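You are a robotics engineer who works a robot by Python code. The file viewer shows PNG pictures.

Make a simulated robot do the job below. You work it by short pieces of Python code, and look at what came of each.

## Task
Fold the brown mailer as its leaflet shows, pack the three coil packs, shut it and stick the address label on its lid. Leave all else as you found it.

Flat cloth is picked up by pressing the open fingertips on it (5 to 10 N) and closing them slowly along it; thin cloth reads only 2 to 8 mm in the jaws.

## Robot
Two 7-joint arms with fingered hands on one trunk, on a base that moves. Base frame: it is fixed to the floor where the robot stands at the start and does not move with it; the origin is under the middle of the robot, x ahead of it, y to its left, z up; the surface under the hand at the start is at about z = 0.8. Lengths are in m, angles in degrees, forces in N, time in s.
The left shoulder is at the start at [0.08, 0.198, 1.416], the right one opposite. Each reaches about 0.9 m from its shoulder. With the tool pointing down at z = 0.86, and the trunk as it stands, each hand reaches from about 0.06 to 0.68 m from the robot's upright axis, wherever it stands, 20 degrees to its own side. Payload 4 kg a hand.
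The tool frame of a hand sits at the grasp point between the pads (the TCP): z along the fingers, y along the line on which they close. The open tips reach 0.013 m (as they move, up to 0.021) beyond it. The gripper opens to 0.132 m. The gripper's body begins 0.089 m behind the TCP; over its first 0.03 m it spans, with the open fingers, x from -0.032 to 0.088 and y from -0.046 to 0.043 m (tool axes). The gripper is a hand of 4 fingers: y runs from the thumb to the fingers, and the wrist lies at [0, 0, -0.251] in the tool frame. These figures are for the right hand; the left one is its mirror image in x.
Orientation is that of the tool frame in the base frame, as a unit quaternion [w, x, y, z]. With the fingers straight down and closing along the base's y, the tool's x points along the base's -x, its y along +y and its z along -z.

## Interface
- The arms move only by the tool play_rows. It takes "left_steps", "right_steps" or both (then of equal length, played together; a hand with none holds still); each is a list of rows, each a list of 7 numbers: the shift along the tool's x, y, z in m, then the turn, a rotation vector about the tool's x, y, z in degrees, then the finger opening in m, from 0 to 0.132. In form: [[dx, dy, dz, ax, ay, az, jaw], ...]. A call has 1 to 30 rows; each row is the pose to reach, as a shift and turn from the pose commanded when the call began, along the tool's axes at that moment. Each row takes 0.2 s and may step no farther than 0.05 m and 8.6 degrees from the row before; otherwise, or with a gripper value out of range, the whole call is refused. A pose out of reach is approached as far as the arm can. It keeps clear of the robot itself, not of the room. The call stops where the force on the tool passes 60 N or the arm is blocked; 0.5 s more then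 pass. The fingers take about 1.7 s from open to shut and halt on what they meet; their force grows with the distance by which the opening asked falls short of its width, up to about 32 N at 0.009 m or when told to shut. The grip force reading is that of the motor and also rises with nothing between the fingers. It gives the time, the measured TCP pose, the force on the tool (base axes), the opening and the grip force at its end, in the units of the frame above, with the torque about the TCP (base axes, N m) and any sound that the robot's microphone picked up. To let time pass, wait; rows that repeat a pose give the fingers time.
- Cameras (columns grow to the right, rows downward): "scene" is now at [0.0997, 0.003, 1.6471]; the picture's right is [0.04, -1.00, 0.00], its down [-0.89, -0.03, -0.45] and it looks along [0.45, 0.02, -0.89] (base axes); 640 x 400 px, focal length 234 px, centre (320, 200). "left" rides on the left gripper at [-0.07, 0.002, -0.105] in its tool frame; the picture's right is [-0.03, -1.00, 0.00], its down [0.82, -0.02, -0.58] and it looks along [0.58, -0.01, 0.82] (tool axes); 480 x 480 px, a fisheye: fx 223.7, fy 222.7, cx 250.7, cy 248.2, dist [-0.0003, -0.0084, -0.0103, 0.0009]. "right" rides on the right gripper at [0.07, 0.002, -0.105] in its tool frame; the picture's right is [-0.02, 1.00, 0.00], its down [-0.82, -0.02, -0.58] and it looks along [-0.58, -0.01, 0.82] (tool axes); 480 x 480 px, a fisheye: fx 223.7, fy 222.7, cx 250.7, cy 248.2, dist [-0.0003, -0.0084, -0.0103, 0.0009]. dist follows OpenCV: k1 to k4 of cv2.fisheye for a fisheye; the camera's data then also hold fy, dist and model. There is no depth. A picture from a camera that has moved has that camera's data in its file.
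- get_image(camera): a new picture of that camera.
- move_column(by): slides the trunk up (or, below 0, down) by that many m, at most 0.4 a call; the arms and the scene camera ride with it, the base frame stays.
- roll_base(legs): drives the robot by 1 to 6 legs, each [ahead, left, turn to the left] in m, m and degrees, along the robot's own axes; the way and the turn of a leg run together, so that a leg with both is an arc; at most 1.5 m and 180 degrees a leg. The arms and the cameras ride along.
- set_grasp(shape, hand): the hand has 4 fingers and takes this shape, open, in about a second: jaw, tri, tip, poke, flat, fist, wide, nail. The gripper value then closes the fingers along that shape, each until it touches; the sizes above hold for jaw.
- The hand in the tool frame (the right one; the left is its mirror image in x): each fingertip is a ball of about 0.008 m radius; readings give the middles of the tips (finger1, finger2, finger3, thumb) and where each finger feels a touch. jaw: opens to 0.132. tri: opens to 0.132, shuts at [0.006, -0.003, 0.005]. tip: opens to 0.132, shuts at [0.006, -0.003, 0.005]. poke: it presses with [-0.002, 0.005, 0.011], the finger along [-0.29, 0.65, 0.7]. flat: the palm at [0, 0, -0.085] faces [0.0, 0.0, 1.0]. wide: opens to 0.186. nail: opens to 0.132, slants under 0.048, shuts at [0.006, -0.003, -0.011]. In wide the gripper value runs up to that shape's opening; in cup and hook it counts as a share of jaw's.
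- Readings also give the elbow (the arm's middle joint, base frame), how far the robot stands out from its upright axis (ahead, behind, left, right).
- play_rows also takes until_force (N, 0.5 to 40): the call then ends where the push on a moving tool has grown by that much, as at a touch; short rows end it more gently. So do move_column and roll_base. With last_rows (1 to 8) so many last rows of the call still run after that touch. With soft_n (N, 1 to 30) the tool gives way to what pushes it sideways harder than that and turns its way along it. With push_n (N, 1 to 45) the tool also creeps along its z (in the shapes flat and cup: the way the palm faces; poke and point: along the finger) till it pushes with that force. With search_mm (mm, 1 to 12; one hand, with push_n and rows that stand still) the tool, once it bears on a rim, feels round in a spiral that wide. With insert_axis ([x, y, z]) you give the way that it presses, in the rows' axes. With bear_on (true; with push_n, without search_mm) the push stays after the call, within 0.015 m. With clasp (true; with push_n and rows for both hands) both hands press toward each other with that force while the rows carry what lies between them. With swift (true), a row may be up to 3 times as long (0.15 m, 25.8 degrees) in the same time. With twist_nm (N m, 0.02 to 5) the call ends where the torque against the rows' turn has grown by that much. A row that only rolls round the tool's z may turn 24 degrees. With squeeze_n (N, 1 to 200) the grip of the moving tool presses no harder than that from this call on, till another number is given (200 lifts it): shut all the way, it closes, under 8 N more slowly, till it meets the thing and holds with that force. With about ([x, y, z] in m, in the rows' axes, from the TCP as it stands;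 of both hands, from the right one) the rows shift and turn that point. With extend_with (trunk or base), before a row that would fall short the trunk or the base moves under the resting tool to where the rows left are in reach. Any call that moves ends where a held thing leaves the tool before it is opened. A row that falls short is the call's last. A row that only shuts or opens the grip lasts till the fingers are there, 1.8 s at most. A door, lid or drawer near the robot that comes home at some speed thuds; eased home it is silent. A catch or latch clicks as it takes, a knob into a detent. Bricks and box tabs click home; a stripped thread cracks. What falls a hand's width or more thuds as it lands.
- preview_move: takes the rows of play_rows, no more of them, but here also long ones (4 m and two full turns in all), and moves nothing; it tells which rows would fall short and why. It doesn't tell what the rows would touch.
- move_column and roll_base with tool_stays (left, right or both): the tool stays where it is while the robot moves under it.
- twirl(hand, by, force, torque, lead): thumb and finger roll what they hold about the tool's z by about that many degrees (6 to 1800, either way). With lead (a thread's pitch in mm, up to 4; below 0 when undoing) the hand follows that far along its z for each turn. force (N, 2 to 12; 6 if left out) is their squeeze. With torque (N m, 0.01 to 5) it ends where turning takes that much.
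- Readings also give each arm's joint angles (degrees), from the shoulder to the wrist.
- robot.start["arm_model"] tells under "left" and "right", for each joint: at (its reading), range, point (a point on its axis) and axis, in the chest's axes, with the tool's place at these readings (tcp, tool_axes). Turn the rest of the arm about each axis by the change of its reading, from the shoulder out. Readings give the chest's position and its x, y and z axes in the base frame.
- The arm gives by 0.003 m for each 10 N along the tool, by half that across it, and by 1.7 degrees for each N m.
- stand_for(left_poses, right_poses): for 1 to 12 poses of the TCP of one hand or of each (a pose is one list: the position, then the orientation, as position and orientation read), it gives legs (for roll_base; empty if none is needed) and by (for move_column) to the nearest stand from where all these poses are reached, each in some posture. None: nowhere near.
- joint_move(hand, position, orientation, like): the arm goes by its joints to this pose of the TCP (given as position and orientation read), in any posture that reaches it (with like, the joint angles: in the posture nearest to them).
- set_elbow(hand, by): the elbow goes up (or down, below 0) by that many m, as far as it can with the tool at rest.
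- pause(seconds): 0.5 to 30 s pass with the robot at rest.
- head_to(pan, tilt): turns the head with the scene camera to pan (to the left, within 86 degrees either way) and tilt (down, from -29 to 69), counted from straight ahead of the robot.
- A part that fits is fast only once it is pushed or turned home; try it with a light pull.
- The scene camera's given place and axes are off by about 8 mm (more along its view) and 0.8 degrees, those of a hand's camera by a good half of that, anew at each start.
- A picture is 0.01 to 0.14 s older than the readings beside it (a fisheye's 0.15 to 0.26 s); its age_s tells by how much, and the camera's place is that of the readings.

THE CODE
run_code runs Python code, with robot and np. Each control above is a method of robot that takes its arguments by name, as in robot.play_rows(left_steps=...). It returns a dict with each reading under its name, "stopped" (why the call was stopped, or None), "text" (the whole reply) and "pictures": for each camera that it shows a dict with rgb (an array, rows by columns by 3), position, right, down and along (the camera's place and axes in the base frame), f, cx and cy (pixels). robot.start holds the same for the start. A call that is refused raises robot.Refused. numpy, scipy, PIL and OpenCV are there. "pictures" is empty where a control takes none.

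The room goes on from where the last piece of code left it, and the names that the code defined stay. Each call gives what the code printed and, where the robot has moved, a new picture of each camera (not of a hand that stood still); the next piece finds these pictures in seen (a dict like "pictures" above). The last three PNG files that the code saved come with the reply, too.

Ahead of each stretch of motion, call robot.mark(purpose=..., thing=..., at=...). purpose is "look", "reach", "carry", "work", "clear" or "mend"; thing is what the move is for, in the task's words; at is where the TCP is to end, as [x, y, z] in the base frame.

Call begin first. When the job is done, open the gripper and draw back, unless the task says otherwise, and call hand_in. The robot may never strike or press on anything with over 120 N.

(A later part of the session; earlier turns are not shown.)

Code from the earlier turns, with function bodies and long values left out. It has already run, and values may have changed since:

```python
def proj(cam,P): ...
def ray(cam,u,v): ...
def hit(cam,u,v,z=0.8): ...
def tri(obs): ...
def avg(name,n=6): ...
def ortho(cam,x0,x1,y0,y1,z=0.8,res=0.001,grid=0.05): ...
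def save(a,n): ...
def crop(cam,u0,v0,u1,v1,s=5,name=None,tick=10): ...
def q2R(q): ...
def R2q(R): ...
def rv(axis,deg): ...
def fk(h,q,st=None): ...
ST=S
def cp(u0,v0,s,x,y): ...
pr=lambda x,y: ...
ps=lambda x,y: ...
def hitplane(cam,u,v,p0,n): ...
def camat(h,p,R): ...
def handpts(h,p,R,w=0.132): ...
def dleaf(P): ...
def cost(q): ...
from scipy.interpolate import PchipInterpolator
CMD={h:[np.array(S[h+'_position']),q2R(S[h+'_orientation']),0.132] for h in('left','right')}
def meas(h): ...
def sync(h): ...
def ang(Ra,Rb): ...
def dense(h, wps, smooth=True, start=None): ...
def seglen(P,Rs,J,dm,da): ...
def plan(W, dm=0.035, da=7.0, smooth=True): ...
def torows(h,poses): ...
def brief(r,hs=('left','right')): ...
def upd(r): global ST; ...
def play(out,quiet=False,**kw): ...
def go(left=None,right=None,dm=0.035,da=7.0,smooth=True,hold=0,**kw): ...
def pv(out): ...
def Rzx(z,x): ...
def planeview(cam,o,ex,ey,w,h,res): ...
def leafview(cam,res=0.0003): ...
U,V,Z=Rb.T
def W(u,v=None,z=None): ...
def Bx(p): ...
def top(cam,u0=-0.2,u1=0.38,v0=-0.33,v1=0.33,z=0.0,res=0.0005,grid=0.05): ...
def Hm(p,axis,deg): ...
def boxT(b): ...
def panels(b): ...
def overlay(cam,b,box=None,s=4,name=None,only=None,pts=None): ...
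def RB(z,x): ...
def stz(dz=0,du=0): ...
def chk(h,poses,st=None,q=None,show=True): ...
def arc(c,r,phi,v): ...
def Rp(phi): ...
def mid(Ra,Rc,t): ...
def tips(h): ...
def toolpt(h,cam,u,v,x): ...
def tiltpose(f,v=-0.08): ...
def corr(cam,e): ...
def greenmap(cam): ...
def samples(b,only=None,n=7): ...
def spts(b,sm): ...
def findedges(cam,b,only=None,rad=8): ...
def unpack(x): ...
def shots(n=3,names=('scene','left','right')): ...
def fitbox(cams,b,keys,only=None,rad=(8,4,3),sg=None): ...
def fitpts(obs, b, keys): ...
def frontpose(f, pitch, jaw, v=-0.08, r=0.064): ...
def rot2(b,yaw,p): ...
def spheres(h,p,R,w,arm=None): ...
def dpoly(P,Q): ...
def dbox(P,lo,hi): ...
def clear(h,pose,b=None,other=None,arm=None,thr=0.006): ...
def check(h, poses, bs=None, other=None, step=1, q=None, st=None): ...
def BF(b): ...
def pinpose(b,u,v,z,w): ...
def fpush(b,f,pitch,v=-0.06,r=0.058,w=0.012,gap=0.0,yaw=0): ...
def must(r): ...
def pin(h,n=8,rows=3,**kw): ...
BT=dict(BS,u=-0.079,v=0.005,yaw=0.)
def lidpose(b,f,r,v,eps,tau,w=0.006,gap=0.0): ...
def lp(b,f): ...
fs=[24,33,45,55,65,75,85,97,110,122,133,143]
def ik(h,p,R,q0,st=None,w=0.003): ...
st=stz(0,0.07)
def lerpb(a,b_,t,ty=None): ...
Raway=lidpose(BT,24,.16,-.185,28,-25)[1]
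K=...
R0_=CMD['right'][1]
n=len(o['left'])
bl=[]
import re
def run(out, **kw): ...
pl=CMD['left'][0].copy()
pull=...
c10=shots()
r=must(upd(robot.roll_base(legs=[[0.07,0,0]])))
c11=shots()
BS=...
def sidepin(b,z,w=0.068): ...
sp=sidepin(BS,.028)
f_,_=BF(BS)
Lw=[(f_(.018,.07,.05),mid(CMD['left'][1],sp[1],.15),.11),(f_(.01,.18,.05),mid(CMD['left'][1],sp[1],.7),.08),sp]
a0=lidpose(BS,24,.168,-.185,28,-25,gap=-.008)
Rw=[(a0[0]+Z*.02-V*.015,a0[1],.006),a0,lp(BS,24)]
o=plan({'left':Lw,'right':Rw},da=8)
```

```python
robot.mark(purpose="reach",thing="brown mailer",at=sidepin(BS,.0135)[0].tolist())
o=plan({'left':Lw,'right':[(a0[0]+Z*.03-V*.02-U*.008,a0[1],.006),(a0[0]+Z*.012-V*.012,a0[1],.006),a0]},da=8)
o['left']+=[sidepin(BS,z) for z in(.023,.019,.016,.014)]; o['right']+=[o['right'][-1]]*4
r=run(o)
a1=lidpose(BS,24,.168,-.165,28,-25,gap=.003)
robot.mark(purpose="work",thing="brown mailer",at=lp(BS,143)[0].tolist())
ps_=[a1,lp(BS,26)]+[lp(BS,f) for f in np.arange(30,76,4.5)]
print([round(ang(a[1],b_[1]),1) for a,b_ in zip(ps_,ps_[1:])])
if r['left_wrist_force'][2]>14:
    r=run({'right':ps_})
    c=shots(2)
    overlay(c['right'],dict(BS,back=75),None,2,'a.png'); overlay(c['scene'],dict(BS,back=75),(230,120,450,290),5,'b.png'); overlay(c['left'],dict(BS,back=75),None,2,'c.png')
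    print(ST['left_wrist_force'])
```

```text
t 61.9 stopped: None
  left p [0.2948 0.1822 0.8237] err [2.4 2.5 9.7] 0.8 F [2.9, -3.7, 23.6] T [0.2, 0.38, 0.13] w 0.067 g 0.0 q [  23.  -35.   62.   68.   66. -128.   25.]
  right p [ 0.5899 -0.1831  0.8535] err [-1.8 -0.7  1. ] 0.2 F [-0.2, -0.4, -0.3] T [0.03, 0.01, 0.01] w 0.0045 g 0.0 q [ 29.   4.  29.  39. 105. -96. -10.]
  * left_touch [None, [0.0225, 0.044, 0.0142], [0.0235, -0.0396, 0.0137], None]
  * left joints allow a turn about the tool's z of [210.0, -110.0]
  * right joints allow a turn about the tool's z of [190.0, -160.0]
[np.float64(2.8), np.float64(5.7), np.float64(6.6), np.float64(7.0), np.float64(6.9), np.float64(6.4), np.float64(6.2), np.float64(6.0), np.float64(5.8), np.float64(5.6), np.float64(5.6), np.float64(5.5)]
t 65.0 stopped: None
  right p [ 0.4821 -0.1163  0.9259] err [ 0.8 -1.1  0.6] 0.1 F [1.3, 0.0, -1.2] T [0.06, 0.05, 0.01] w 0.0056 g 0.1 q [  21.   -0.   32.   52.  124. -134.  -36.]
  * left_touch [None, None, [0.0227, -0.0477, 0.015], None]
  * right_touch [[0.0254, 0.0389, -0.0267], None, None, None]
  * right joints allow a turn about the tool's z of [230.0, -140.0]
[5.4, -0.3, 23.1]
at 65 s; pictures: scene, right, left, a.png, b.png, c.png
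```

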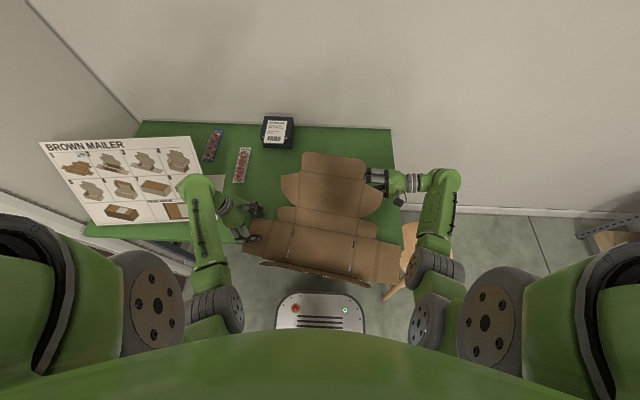

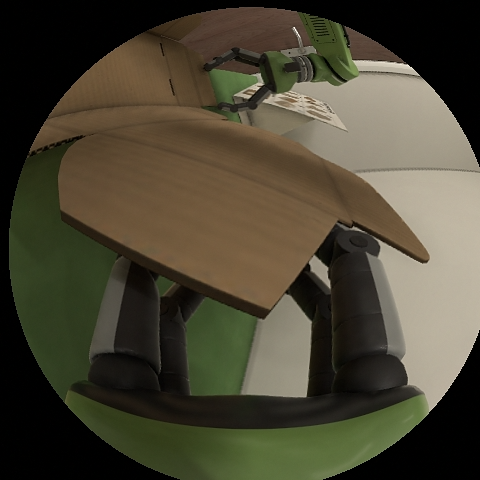

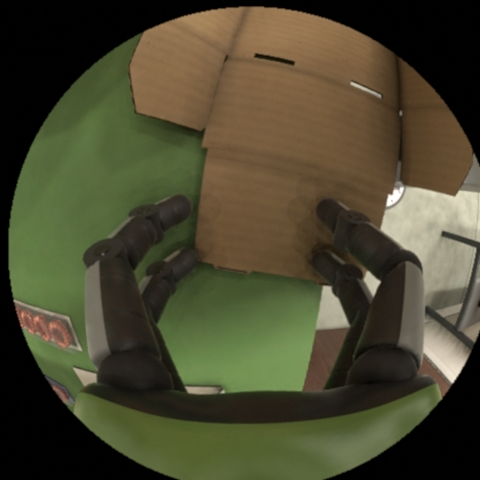

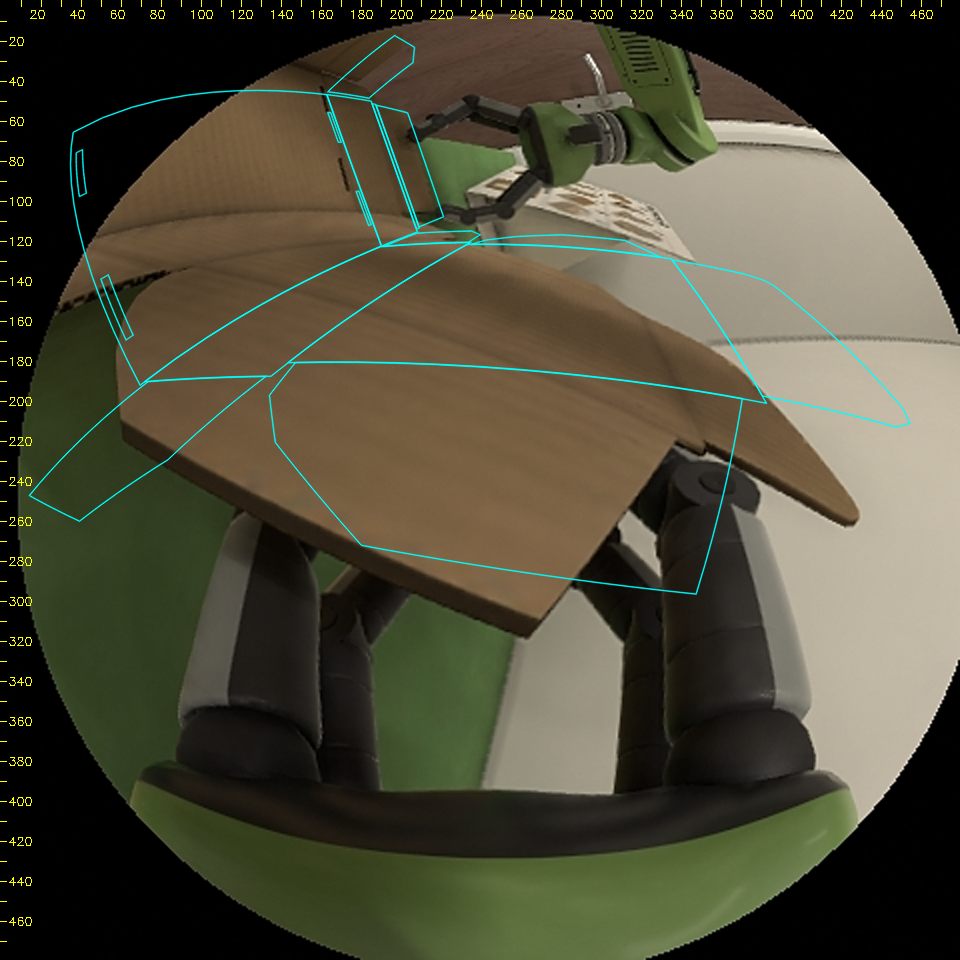

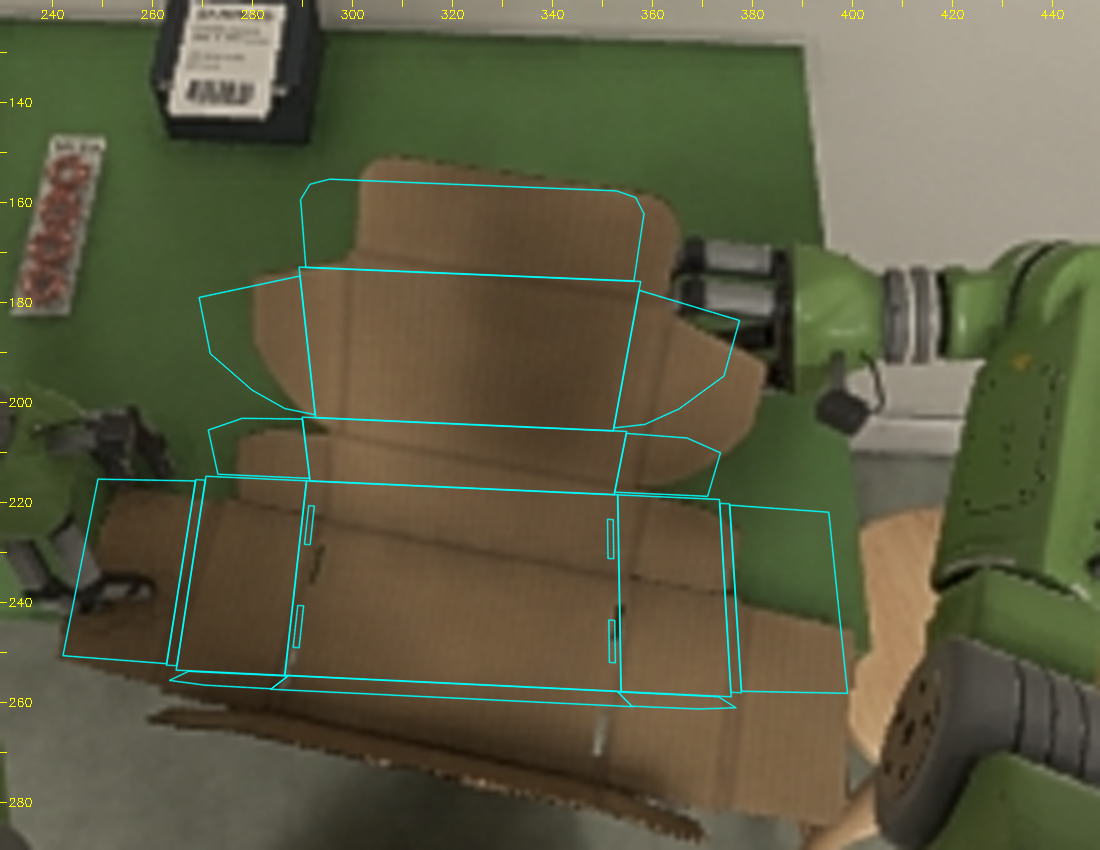

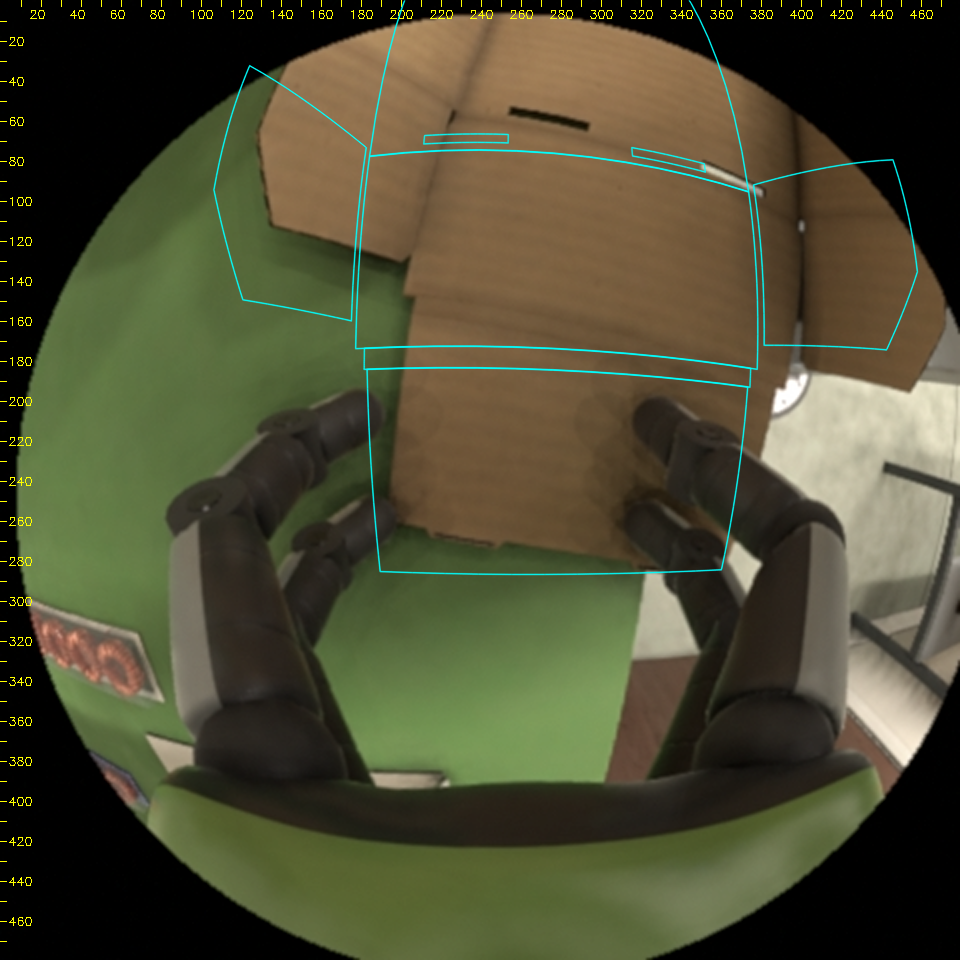

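```python
c12=shots(3)
b=fitbox(list(c12.values()),dict(BS,u=-.13,v=0.0,yaw=-8.5,back=45,lid=12),['u','v','yaw','back','lid'],only=['oL','oR','iL','iR','ebL','ebR','dL','lid','tuck'],rad=(14,8,5,3))
overlay(c12['right'],b,None,2,'a.png'); overlay(c12['scene'],b,(230,120,450,300),5,'b.png'); overlay(c12['left'],b,None,2,'c.png')
print(Bx(tips('left')),Bx(tips('right')),ST['chest position'])
```

```text
[55, 10, 10] 0.63 {'u': -0.1178, 'v': 0.0025, 'yaw': -8.2664, 'back': 59.6504, 'lid': -2.5608}
[[-0.0171  0.2141  0.0266]
 [-0.0168  0.2461  0.0108]
 [-0.1058  0.2469  0.013 ]
 [-0.1007  0.2139  0.0271]] [[ 0.0403 -0.0922  0.1399]
 [ 0.0742 -0.0971  0.131 ]
 [ 0.0699 -0.1015  0.1103]
 [ 0.0331 -0.0978  0.1192]] [-0.0142, -0.1295, 1.3432]
at 65 s; pictures: a.png, b.png, c.png
```

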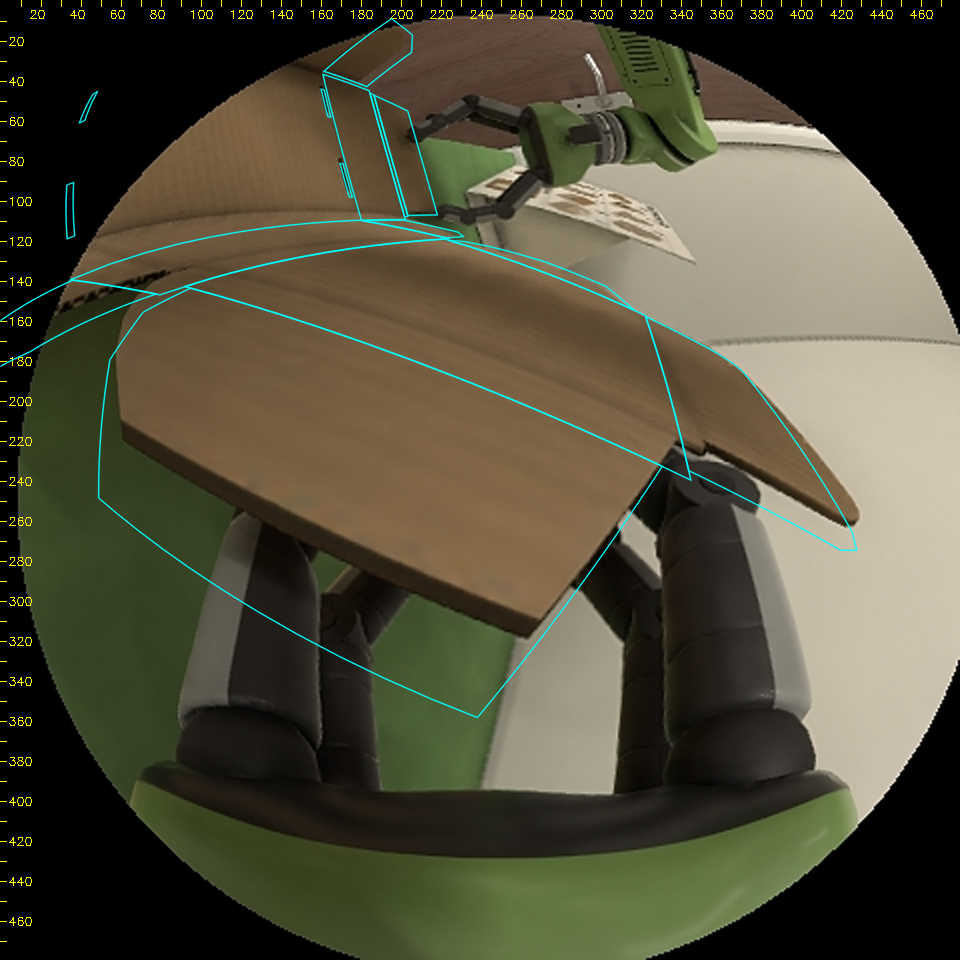

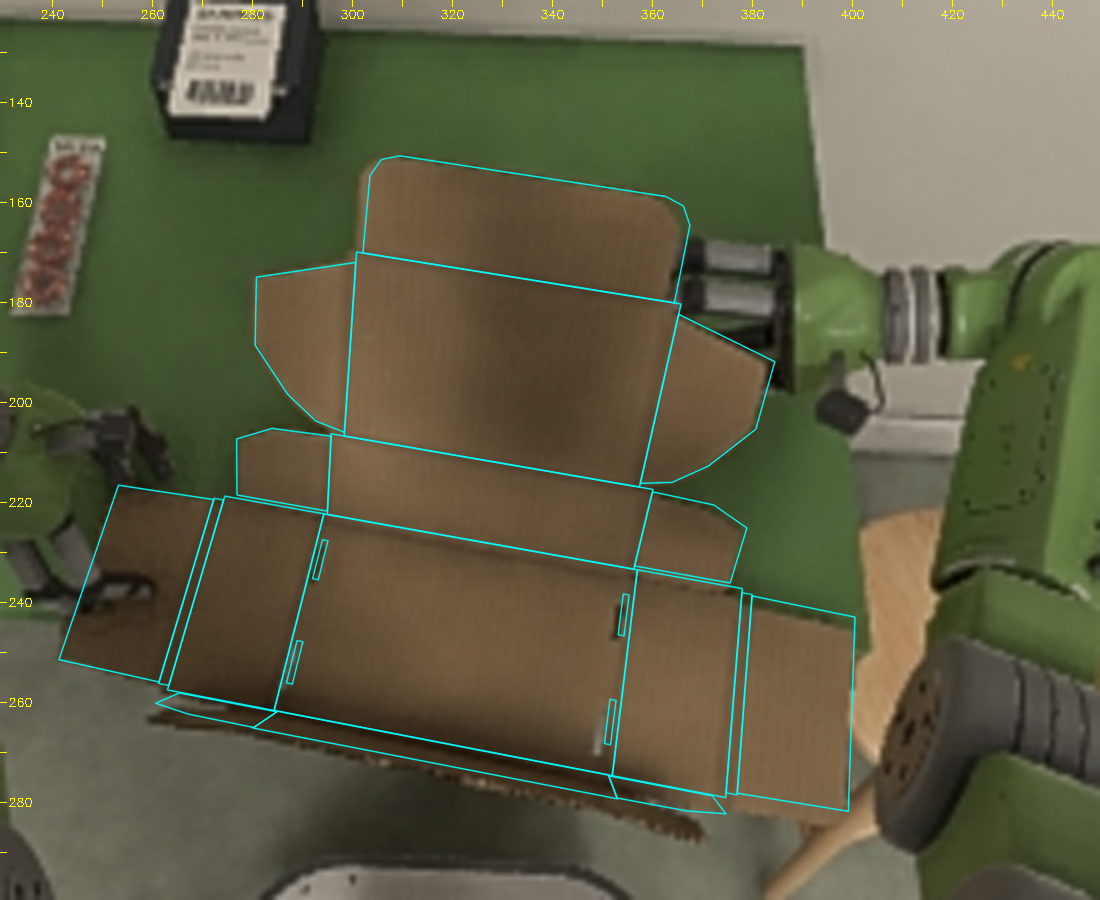

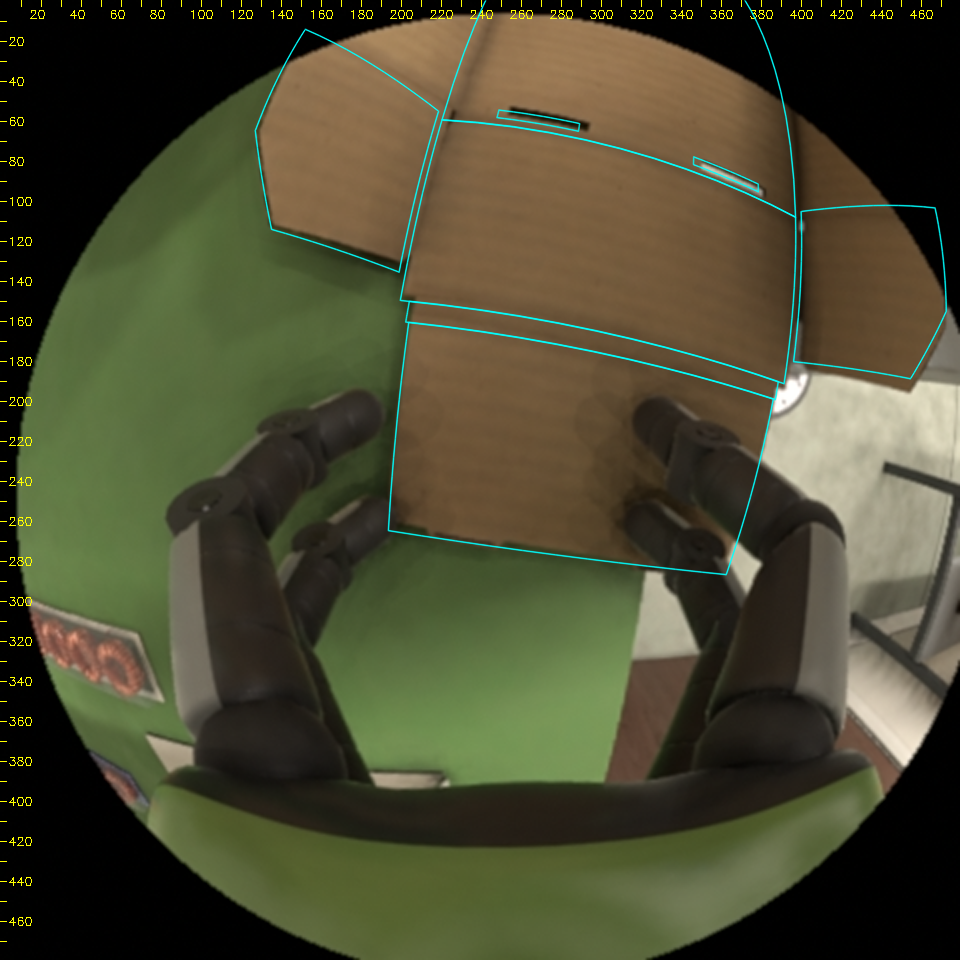

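```python
BS=b
a=[crop(c['scene'],240,225,390,295,8,tick=10) for c in(c11,c12)]
save(np.concatenate(a),'a.png')
for f in(55,62,70): print(f,proj(c12['scene'],panels(dict(b,front=f))['front'][1:3]).round(1).tolist(),proj(c12['left'],panels(dict(b,front=f))['efL'][1:4]).round(1).tolist())
b10=dict(BT,u=-.078,v=.0058)
for f in(62,66,70,74): print(f,proj(c10['left'],np.array([panels(dict(b10,front=f))['front'][1:3].mean(0)])).round(1), proj(c11['scene'],panels(dict(b10,front=f))['front'][1:3]).round(1).tolist())
crop(c12['left'],370,80,480,220,7,'b.png')
```

```text
55 [[351.8, 285.4], [279.0, 271.1]] [[396.4, 180.4], [456.8, 193.6], [474.1, 164.1]]
62 [[352.3, 282.6], [279.4, 268.3]] [[396.3, 180.2], [456.4, 191.5], [474.0, 160.2]]
70 [[352.9, 279.2], [280.0, 265.0]] [[396.0, 180.1], [454.5, 188.7], [472.4, 154.9]]
62 [[319.7 159.5]] [[356.3, 264.7], [283.9, 261.6]]
66 [[319.9 176.2]] [[356.3, 263.1], [284.0, 260.0]]
70 [[319.5 193.4]] [[356.4, 261.4], [284.1, 258.3]]
74 [[318.4 210.6]] [[356.4, 259.7], [284.2, 256.6]]
at 65 s; pictures: a.png, b.png
```

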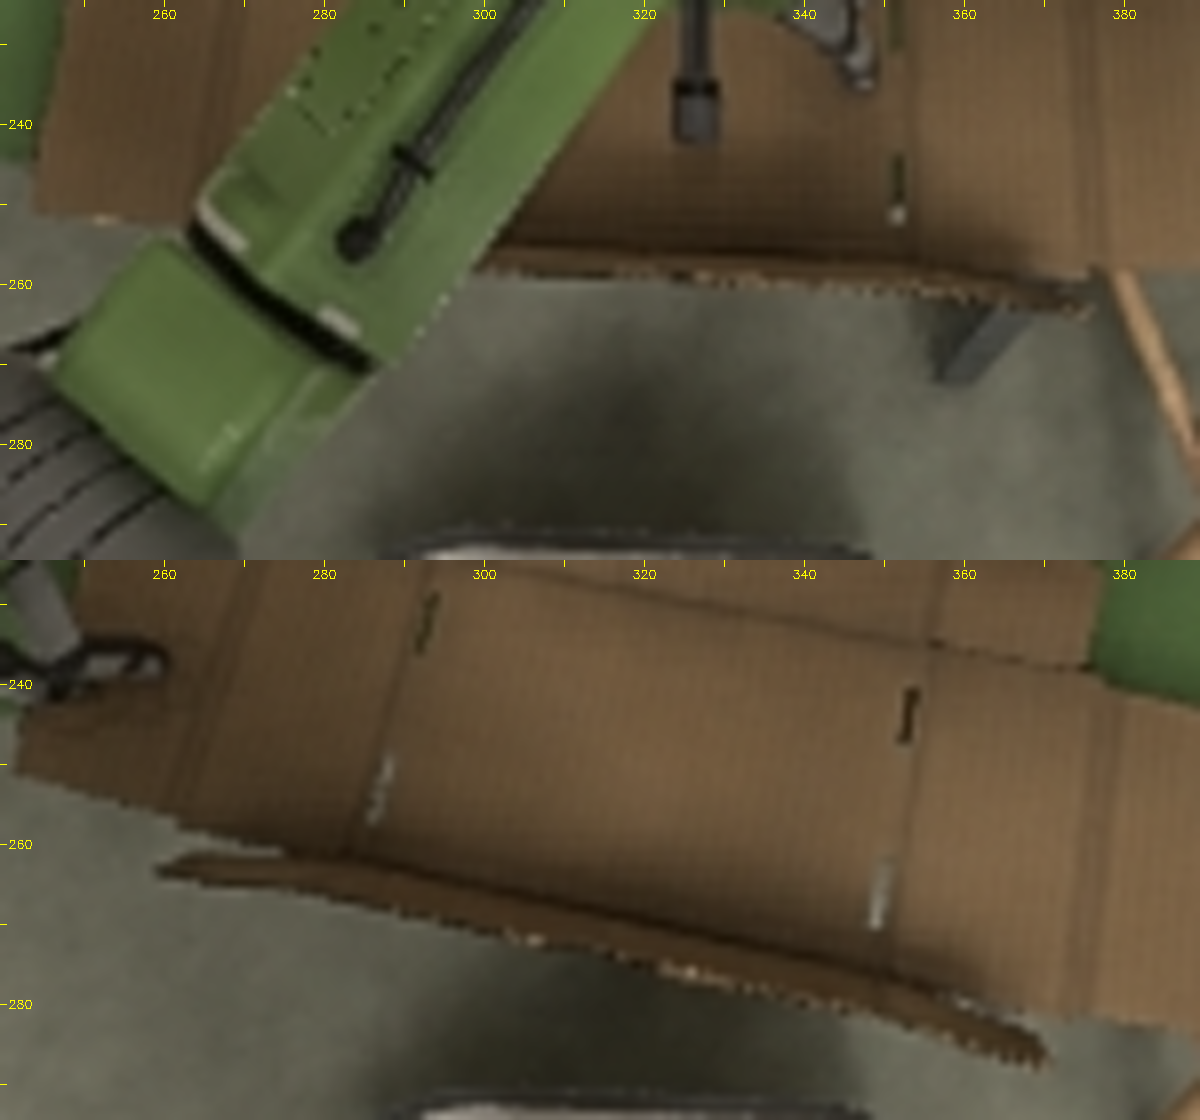

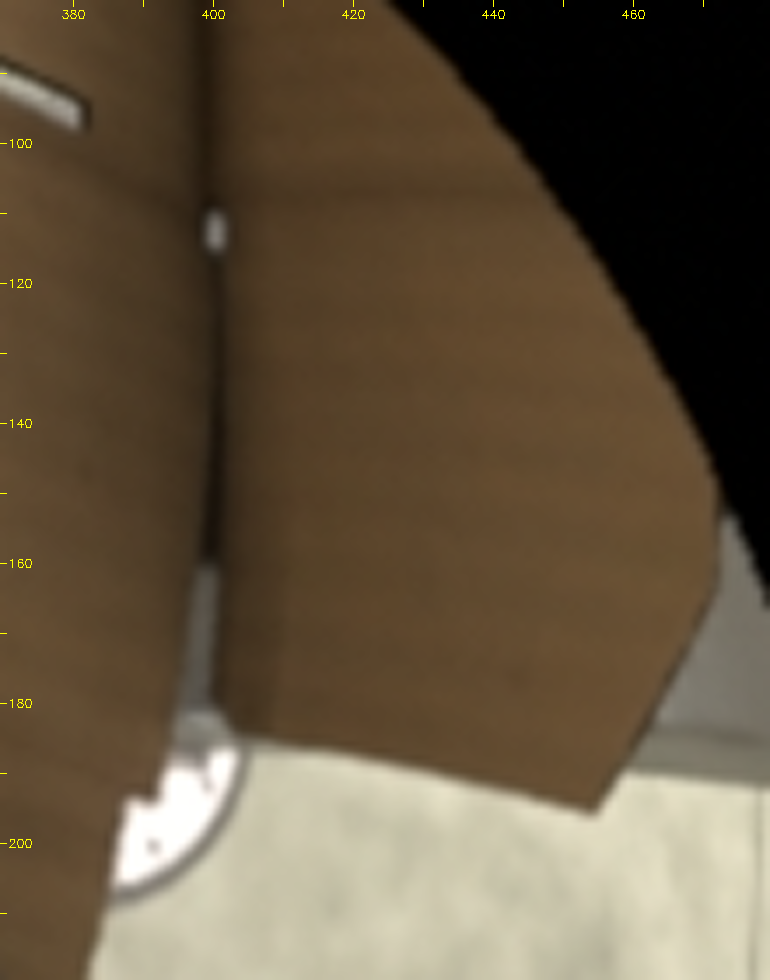

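```python
BS.update(front=68,lid=0)
def lidpinch(b,f,w,r=.162,v=-.088,tau=-8,dn=0.,dz=0.,s=-1):
    F,R0=BF(b); a=np.radians(f); er=np.array([np.cos(a),0,np.sin(a)]); n=np.array([-np.sin(a),0,np.cos(a)]); ev=np.array([0,1.,0]); t=np.radians(tau)
    back=-np.cos(t)*ev+np.sin(t)*er; R=R0@Rzx(-back,er); c=F(np.array([.07,v,.001+dz])+er*r+n*dn)
    return (c-R@np.array([0,0,.005]),R,w)
BT=dict(BS,u=-.076,v=-.005,yaw=0.,back=28)
st=stz(-0.08)
print('down'); sync('right')
F_,R_=BF(BS); pc=(CMD['right'][0]+CMD['right'][1]@[.018,0,.005]-F_(.07,0,.001))@R_; print(pc,np.hypot(pc[0],pc[2]),np.degrees(np.arctan2(pc[2],pc[0])))
down=[lidpose(BS,50,.18,-.10,8,5,gap=.004),lidpose(BS,36,.185,-.125,14,0,gap=.006),lidpose(BS,25,.19,-.155,16,0,gap=.006),lidpose(BS,25,.19,-.185,16,0,gap=.002)]
pre=lidpinch(BS,26,.024,v=-.185)
o=plan({'right':down+[(lidpinch(BS,26,.02,v=-.205,dn=.012)[0],mid(down[-1][1],pre[1],.5),.02),pre]},da=8)
bl=[dict(BS,back=max(26,float(np.degrees(np.arctan2(*(((p+R@[.018,0,.005]-F_(.07,0,.001))@R_)[[2,0]])))+4))) if i<7 else dict(BS,back=26) for i,(p,R,j) in enumerate(o['right'])]
q=check('right',o['right'],bl,None,2,st=st)
print('pinch')
fs=[28,45,60,80,95,110,125,137]
Lp=pinpose(BT,-.012,0.0,.016,.11)
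check('right',[lidpinch(BS,26,.024)]+[lidpinch(BT,f,0) for f in fs],[dict(BS,back=26)]+[dict(BT,back=f) for f in fs],Lp,q=q,st=st)
check('left',[Lp]*3,[dict(BT,back=f) for f in(90,95,100)],st=st)
```

```text
down
[ 0.0974 -0.0742  0.128 ] 0.16081197507353714 52.739797146638736
0 r [ 0.057 -0.108  0.125]  [  22   -5   40   62  132 -138  -14] ['lid/mid -8', 'tuck/mid -3', 'dR/mid -7']
2 r [ 0.07  -0.126  0.121]  [  25   -1   32   65  131 -134   -2] ['lid/dist -0', 'tuck/dist 3', 'dR/prox -5']
4 r [ 0.09  -0.152  0.099]  [  27    3   26   64  126 -129    5] ['dR/mid -8']
6 r [ 0.112 -0.192  0.053]  [  30   14   19   52  121 -129   10] ['dR/dist 4']
8 r [ 0.102 -0.232  0.06 ]  [  35   18   18   47  126 -138   22] []
10 r [ 0.082 -0.236  0.072]  [  36   16   21   46  135 -146   44] []
12 r [ 0.063 -0.236  0.081]  [  38   13   23   48  143 -153   65] []
14 r [ 0.06  -0.235  0.082]  [  38   14   20   47  148 -155   81] []
16 r [ 0.061 -0.231  0.081]  [  38   15   18   47  148 -153   93] []
18 r [ 0.065 -0.222  0.076]  [  37   15   16   46  147 -148  103] []
19 r [ 0.068 -0.216  0.072]  [  37   14   15   46  145 -145  107] []
pinch
0 r [ 0.082 -0.12   0.072]  [  24    5   17   56  134 -123   96] []
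1 r [ 0.136 -0.098  0.077]  [  18   30    5   35  135 -127   87] ['lid/tip -3', 'dR/tip 2']
2 r [ 0.108 -0.098  0.115]  [  19   17   14   49  141 -131   85] ['lid/tip -3', 'dR/tip 2']
3 r [ 0.075 -0.098  0.141]  [  20    9   18   60  147 -135   79] ['lid/tip -2', 'dR/tip 2']
4 r [ 0.022 -0.098  0.16 ]  [  22   -1   22   70  155 -143   71] ['lid/tip -2', 'dR/tip 2']
5 r [-0.02  -0.098  0.162]  [  24   -7   24   76  163 -151   65] ['lid/tip -2', 'dR/tip 2']
6 r [-0.061 -0.098  0.153] e0.8 [  26  -36   83   28  164 -164   40] ['lid/tip -2', 'dR/tip 2']
7 r [-0.099 -0.098  0.133] e2.1 [  28  -44   95   16  157 -164   15] ['lid/tip -3', 'dR/tip 2']
8 r [-0.124 -0.098  0.111] e2.8 [  29  -47   95   15  152 -164   -2] ['lid/tip -3', 'dR/tip 2', 'other:prox/tip 20']
0 l [-0.088 -0.005  0.016]  [ -38  -27   57   83   59 -147    7] ['table/tip 2', 'base/tip -1']
1 l [-0.088 -0.005  0.016]  [ -38  -25   53   86   62 -150    9] ['table/tip 2', 'base/tip -1', 'tuck/fore 3']
2 l [-0.088 -0.005  0.016]  [ -38  -23   49   88   64 -152   11] ['table/tip 2', 'base/tip -1', 'lid/cam 3', 'tuck/fore -21']
at 65 s; pictures: none, as the robot has not moved
```

```python
fs=[48,60,80,95,110,125,137]
pre=lidpinch(BS,27,.024,v=-.185,tau=8)
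check('right',[pre,lidpinch(BS,27,.024,tau=8)]+[lidpinch(BT,f,0,tau=8) for f in fs],None,None,q=q,st=st)
robot.mark(purpose="mend",thing="brown mailer",at=pre[0].tolist())
Lc=[x.copy() if hasattr(x,'copy') else x for x in CMD['left']]
r=must(upd(robot.move_column(by=-0.08,tool_stays='both'))); brief(r); sync('right')
o=plan({'right':down+[(lidpinch(BS,27,.02,v=-.205,dn=.012,tau=8)[0],mid(down[-1][1],pre[1],.5),.02),pre]},da=8)
print(robot.preview_move(right_steps=torows('right',o['right']))['text'])
r=run(o)
c=shots(3)
BS=fitbox(list(c.values()),dict(BS,back=27),['u','v','yaw','back'],only=['oL','oR','iL','iR','ebL','ebR','dL','lid','tuck'],rad=(10,6,4,3))
overlay(c['right'],BS,None,2,'a.png',pts=tips('right')); overlay(c['scene'],BS,(220,120,460,310),5,'b.png')
```

```text
0 r [ 0.068 -0.216  0.075]  [  33   25   27   18  148 -164  111] []
1 r [ 0.082 -0.12   0.075]  [  22   14   23   40  137 -142  104] []
2 r [ 0.103 -0.098  0.122]  [  17   22   20   44  141 -147   95] []
3 r [ 0.075 -0.098  0.142]  [  19   12   24   58  145 -149   93] []
4 r [ 0.022 -0.098  0.161]  [  22   -1   28   76  150 -151   84] []
5 r [-0.02  -0.098  0.163]  [  25  -10   29   87  153 -154   74] []
6 r [-0.062 -0.098  0.154]  [  28  -19   29   94  158 -159   62] []
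7 r [-0.099 -0.098  0.134]  [  33  -43   61   73  158 -164   37] []
8 r [-0.125 -0.098  0.112]  [  37  -59   86   49  150 -164    8] []
t 68.5 stopped: None
  left p [0.2913 0.1822 0.8236] err [-1.1  2.5  9.6] 1.3 F [-1.5, 0.2, 21.9] T [0.14, 1.03, 0.0] w 0.0681 g 0.0 q [  23.  -38.   68.   71.   76. -142.   38.]
  right p [ 0.4819 -0.117   0.9278] err [-0.2 -0.7  1.9] 0.2 F [0.3, -1.1, -0.7] T [0.05, 0.04, 0.03] w 0.0055 g 0.0 q [  21.   -2.   34.   62.  130. -139.  -24.]
  * left_touch [None, None, [0.0233, -0.0451, 0.0134], None]
  * right_touch [[0.0263, 0.0391, -0.0275], None, None, None]
  * right hand out of reach, approached as far as the arm can row 1
every row is in reach
right fingertips at the last pose, as now bent (base frame): [[0.541, -0.216, 0.871], [0.509, -0.224, 0.855], [0.499, -0.225, 0.875], [0.531, -0.216, 0.891]]
t 73.4 stopped: None
  right p [ 0.5205 -0.2236  0.8718] err [-1.3  1.  -3.1] 0.3 F [0.5, -0.4, 0.6] T [-0.02, -0.01, -0.03] w 0.0232 g 0.1 q [  33.   37.   19.    1.  130. -151.   86.]
  * left_touch [None, None, [0.0234, -0.0447, 0.0143], None]
  * right joints allow a turn about the tool's z of [80.0, -280.0]
[62, 11, 0] 0.5 {'u': -0.1361, 'v': 0.0083, 'yaw': -12.4891, 'back': 28.063}
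at 73 s; pictures: scene, right, a.png, b.png
```

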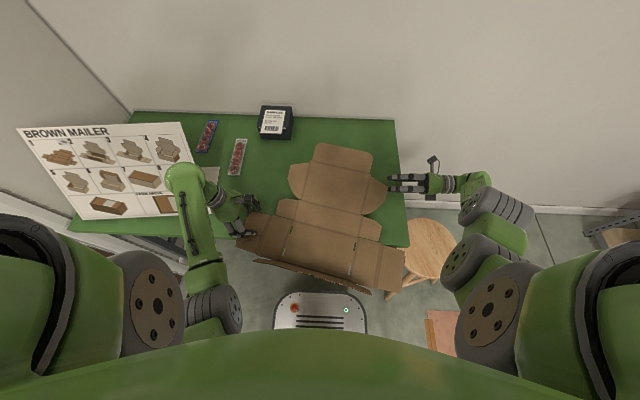

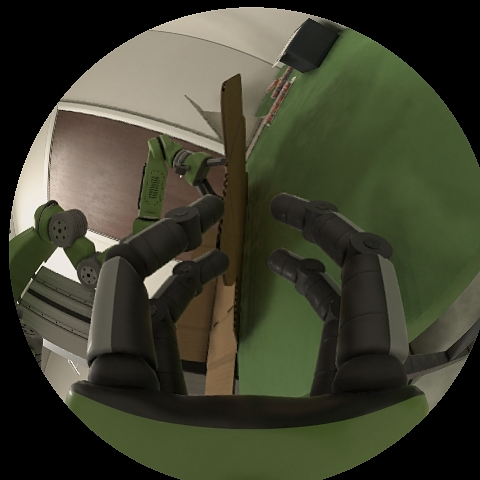

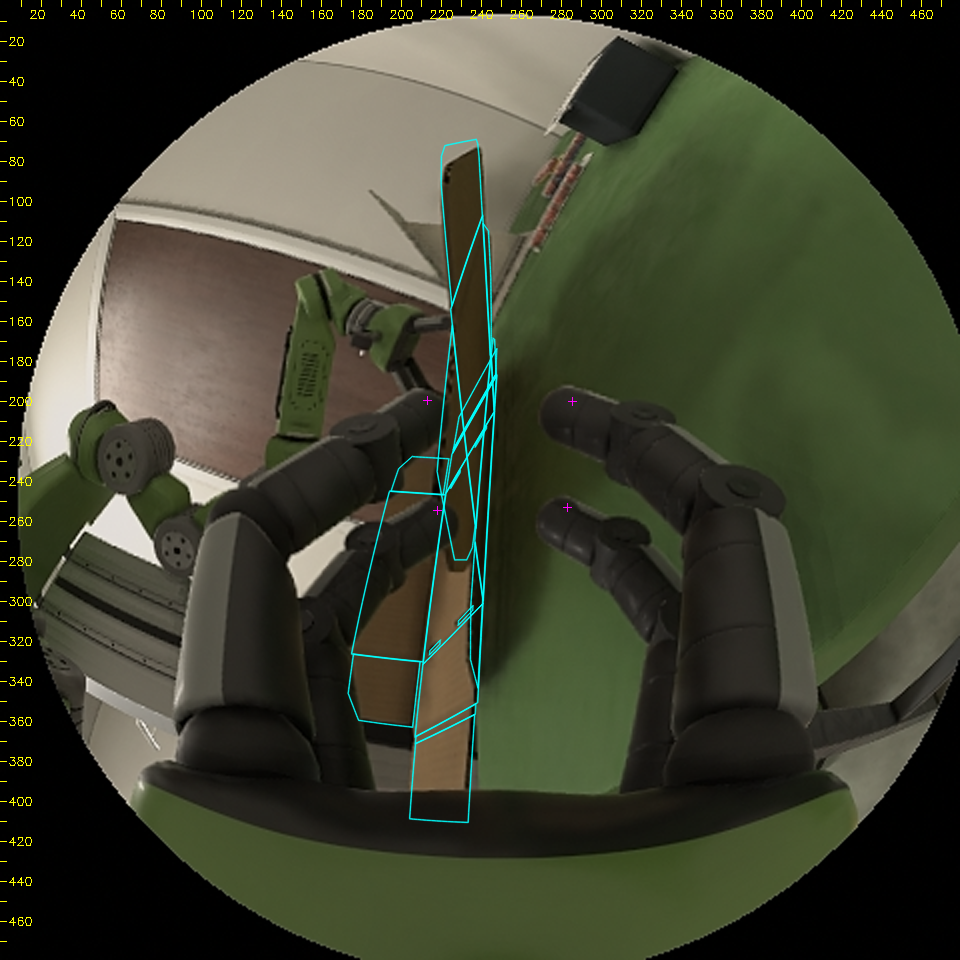

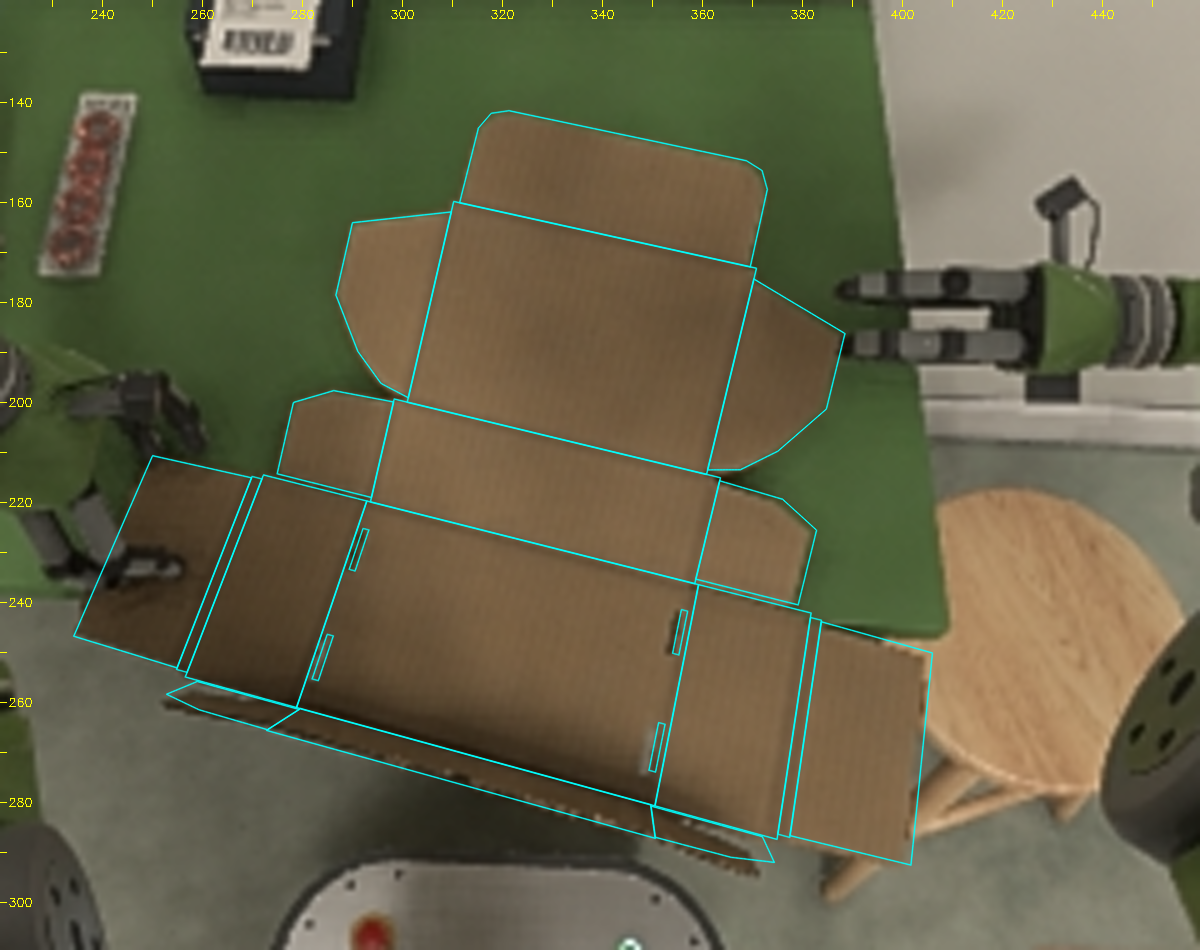

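```python
sync('right')
o=plan({'right':[lidpinch(BS,28,.03,v=-.183,tau=8),lidpinch(BS,28,.026,v=-.14,tau=8),lidpinch(BS,28,.012,v=-.088,tau=8)]},dm=0.02)
check('right',o['right'],BS,None,1)
print(robot.preview_move(right_steps=torows('right',o['right']))['text'])
robot.mark(purpose="mend",thing="brown mailer",at=o['right'][-1][0].tolist())
r=run(o)
r=must(go(right=[(None,None,0.0)],squeeze_n=28,hold=1))
c=shots(3)
BS=fitbox(list(c.values()),BS,['u','v','yaw','back'],only=['oL','oR','iL','iR','ebL','ebR','dL','lid','tuck'],rad=(6,4,3))
overlay(c['right'],BS,None,2,'a.png',pts=tips('right')); overlay(c['scene'],BS,(220,120,460,310),5,'b.png')
```

```text
0 r [ 0.042 -0.222  0.076]  [  36   19   36    7  139 -159   98] []
1 r [ 0.032 -0.221  0.077]  [  37   11   38   19  146 -162  108] []
2 r [ 0.035 -0.207  0.077]  [  36   10   31   31  148 -161  112] []
3 r [ 0.04  -0.184  0.077]  [  33    9   24   42  145 -155  110] []
4 r [ 0.044 -0.165  0.077]  [  30    9   21   47  142 -150  108] []
5 r [ 0.048 -0.147  0.077]  [  28    9   19   51  139 -145  106] ['lid/tip 6', 'dR/tip 5']
6 r [ 0.052 -0.129  0.077]  [  26    8   18   53  136 -140  103] ['lid/tip 3']
every row is in reach
right fingertips at the last pose, as now bent (base frame): [[0.512, -0.135, 0.869], [0.48, -0.142, 0.853], [0.462, -0.142, 0.888], [0.494, -0.137, 0.905]]
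t 75.3 stopped: None
  right p [ 0.4843 -0.1449  0.8816] err [-2.3 -2.   4.2] 0.3 F [0.3, -0.8, 1.2] T [-0.02, -0.01, 0.02] w 0.0163 g 0.0 q [  26.   -1.   50.   21.  132. -138.   93.]
  * left_touch [None, None, [0.0231, -0.0423, 0.0136], None]
  * right joints allow a turn about the tool's z of [90.0, -280.0]
t 76.6 stopped: None
  right p [ 0.484  -0.1447  0.8812] err [-2.6 -1.8  3.8] 0.3 F [0.2, 1.4, 0.0] T [-0.02, -0.06, -0.04] w 0.0 g 28.0 q [  26.   -1.   50.   21.  132. -138.   92.]
  * left_mean force [-0.49, -0.34, 2.05]
  * left_touch [None, None, [0.0232, -0.0428, 0.0142], None]
  * right_mean force [0.16, 0.06, -0.22]
  * right_touch [[0.0177, 0.0014, 0.0048], [-0.0183, 0.0017, 0.0036], [-0.0181, -0.001, 0.0042], [0.0188, -0.0011, 0.004]]
  * right joints allow a turn about the tool's z of [90.0, -280.0]
[61, 10, 3] 0.5 {'u': -0.136, 'v': 0.0081, 'yaw': -12.4924, 'back': 28.4158}
at 77 s; pictures: scene, right, a.png, b.png
```

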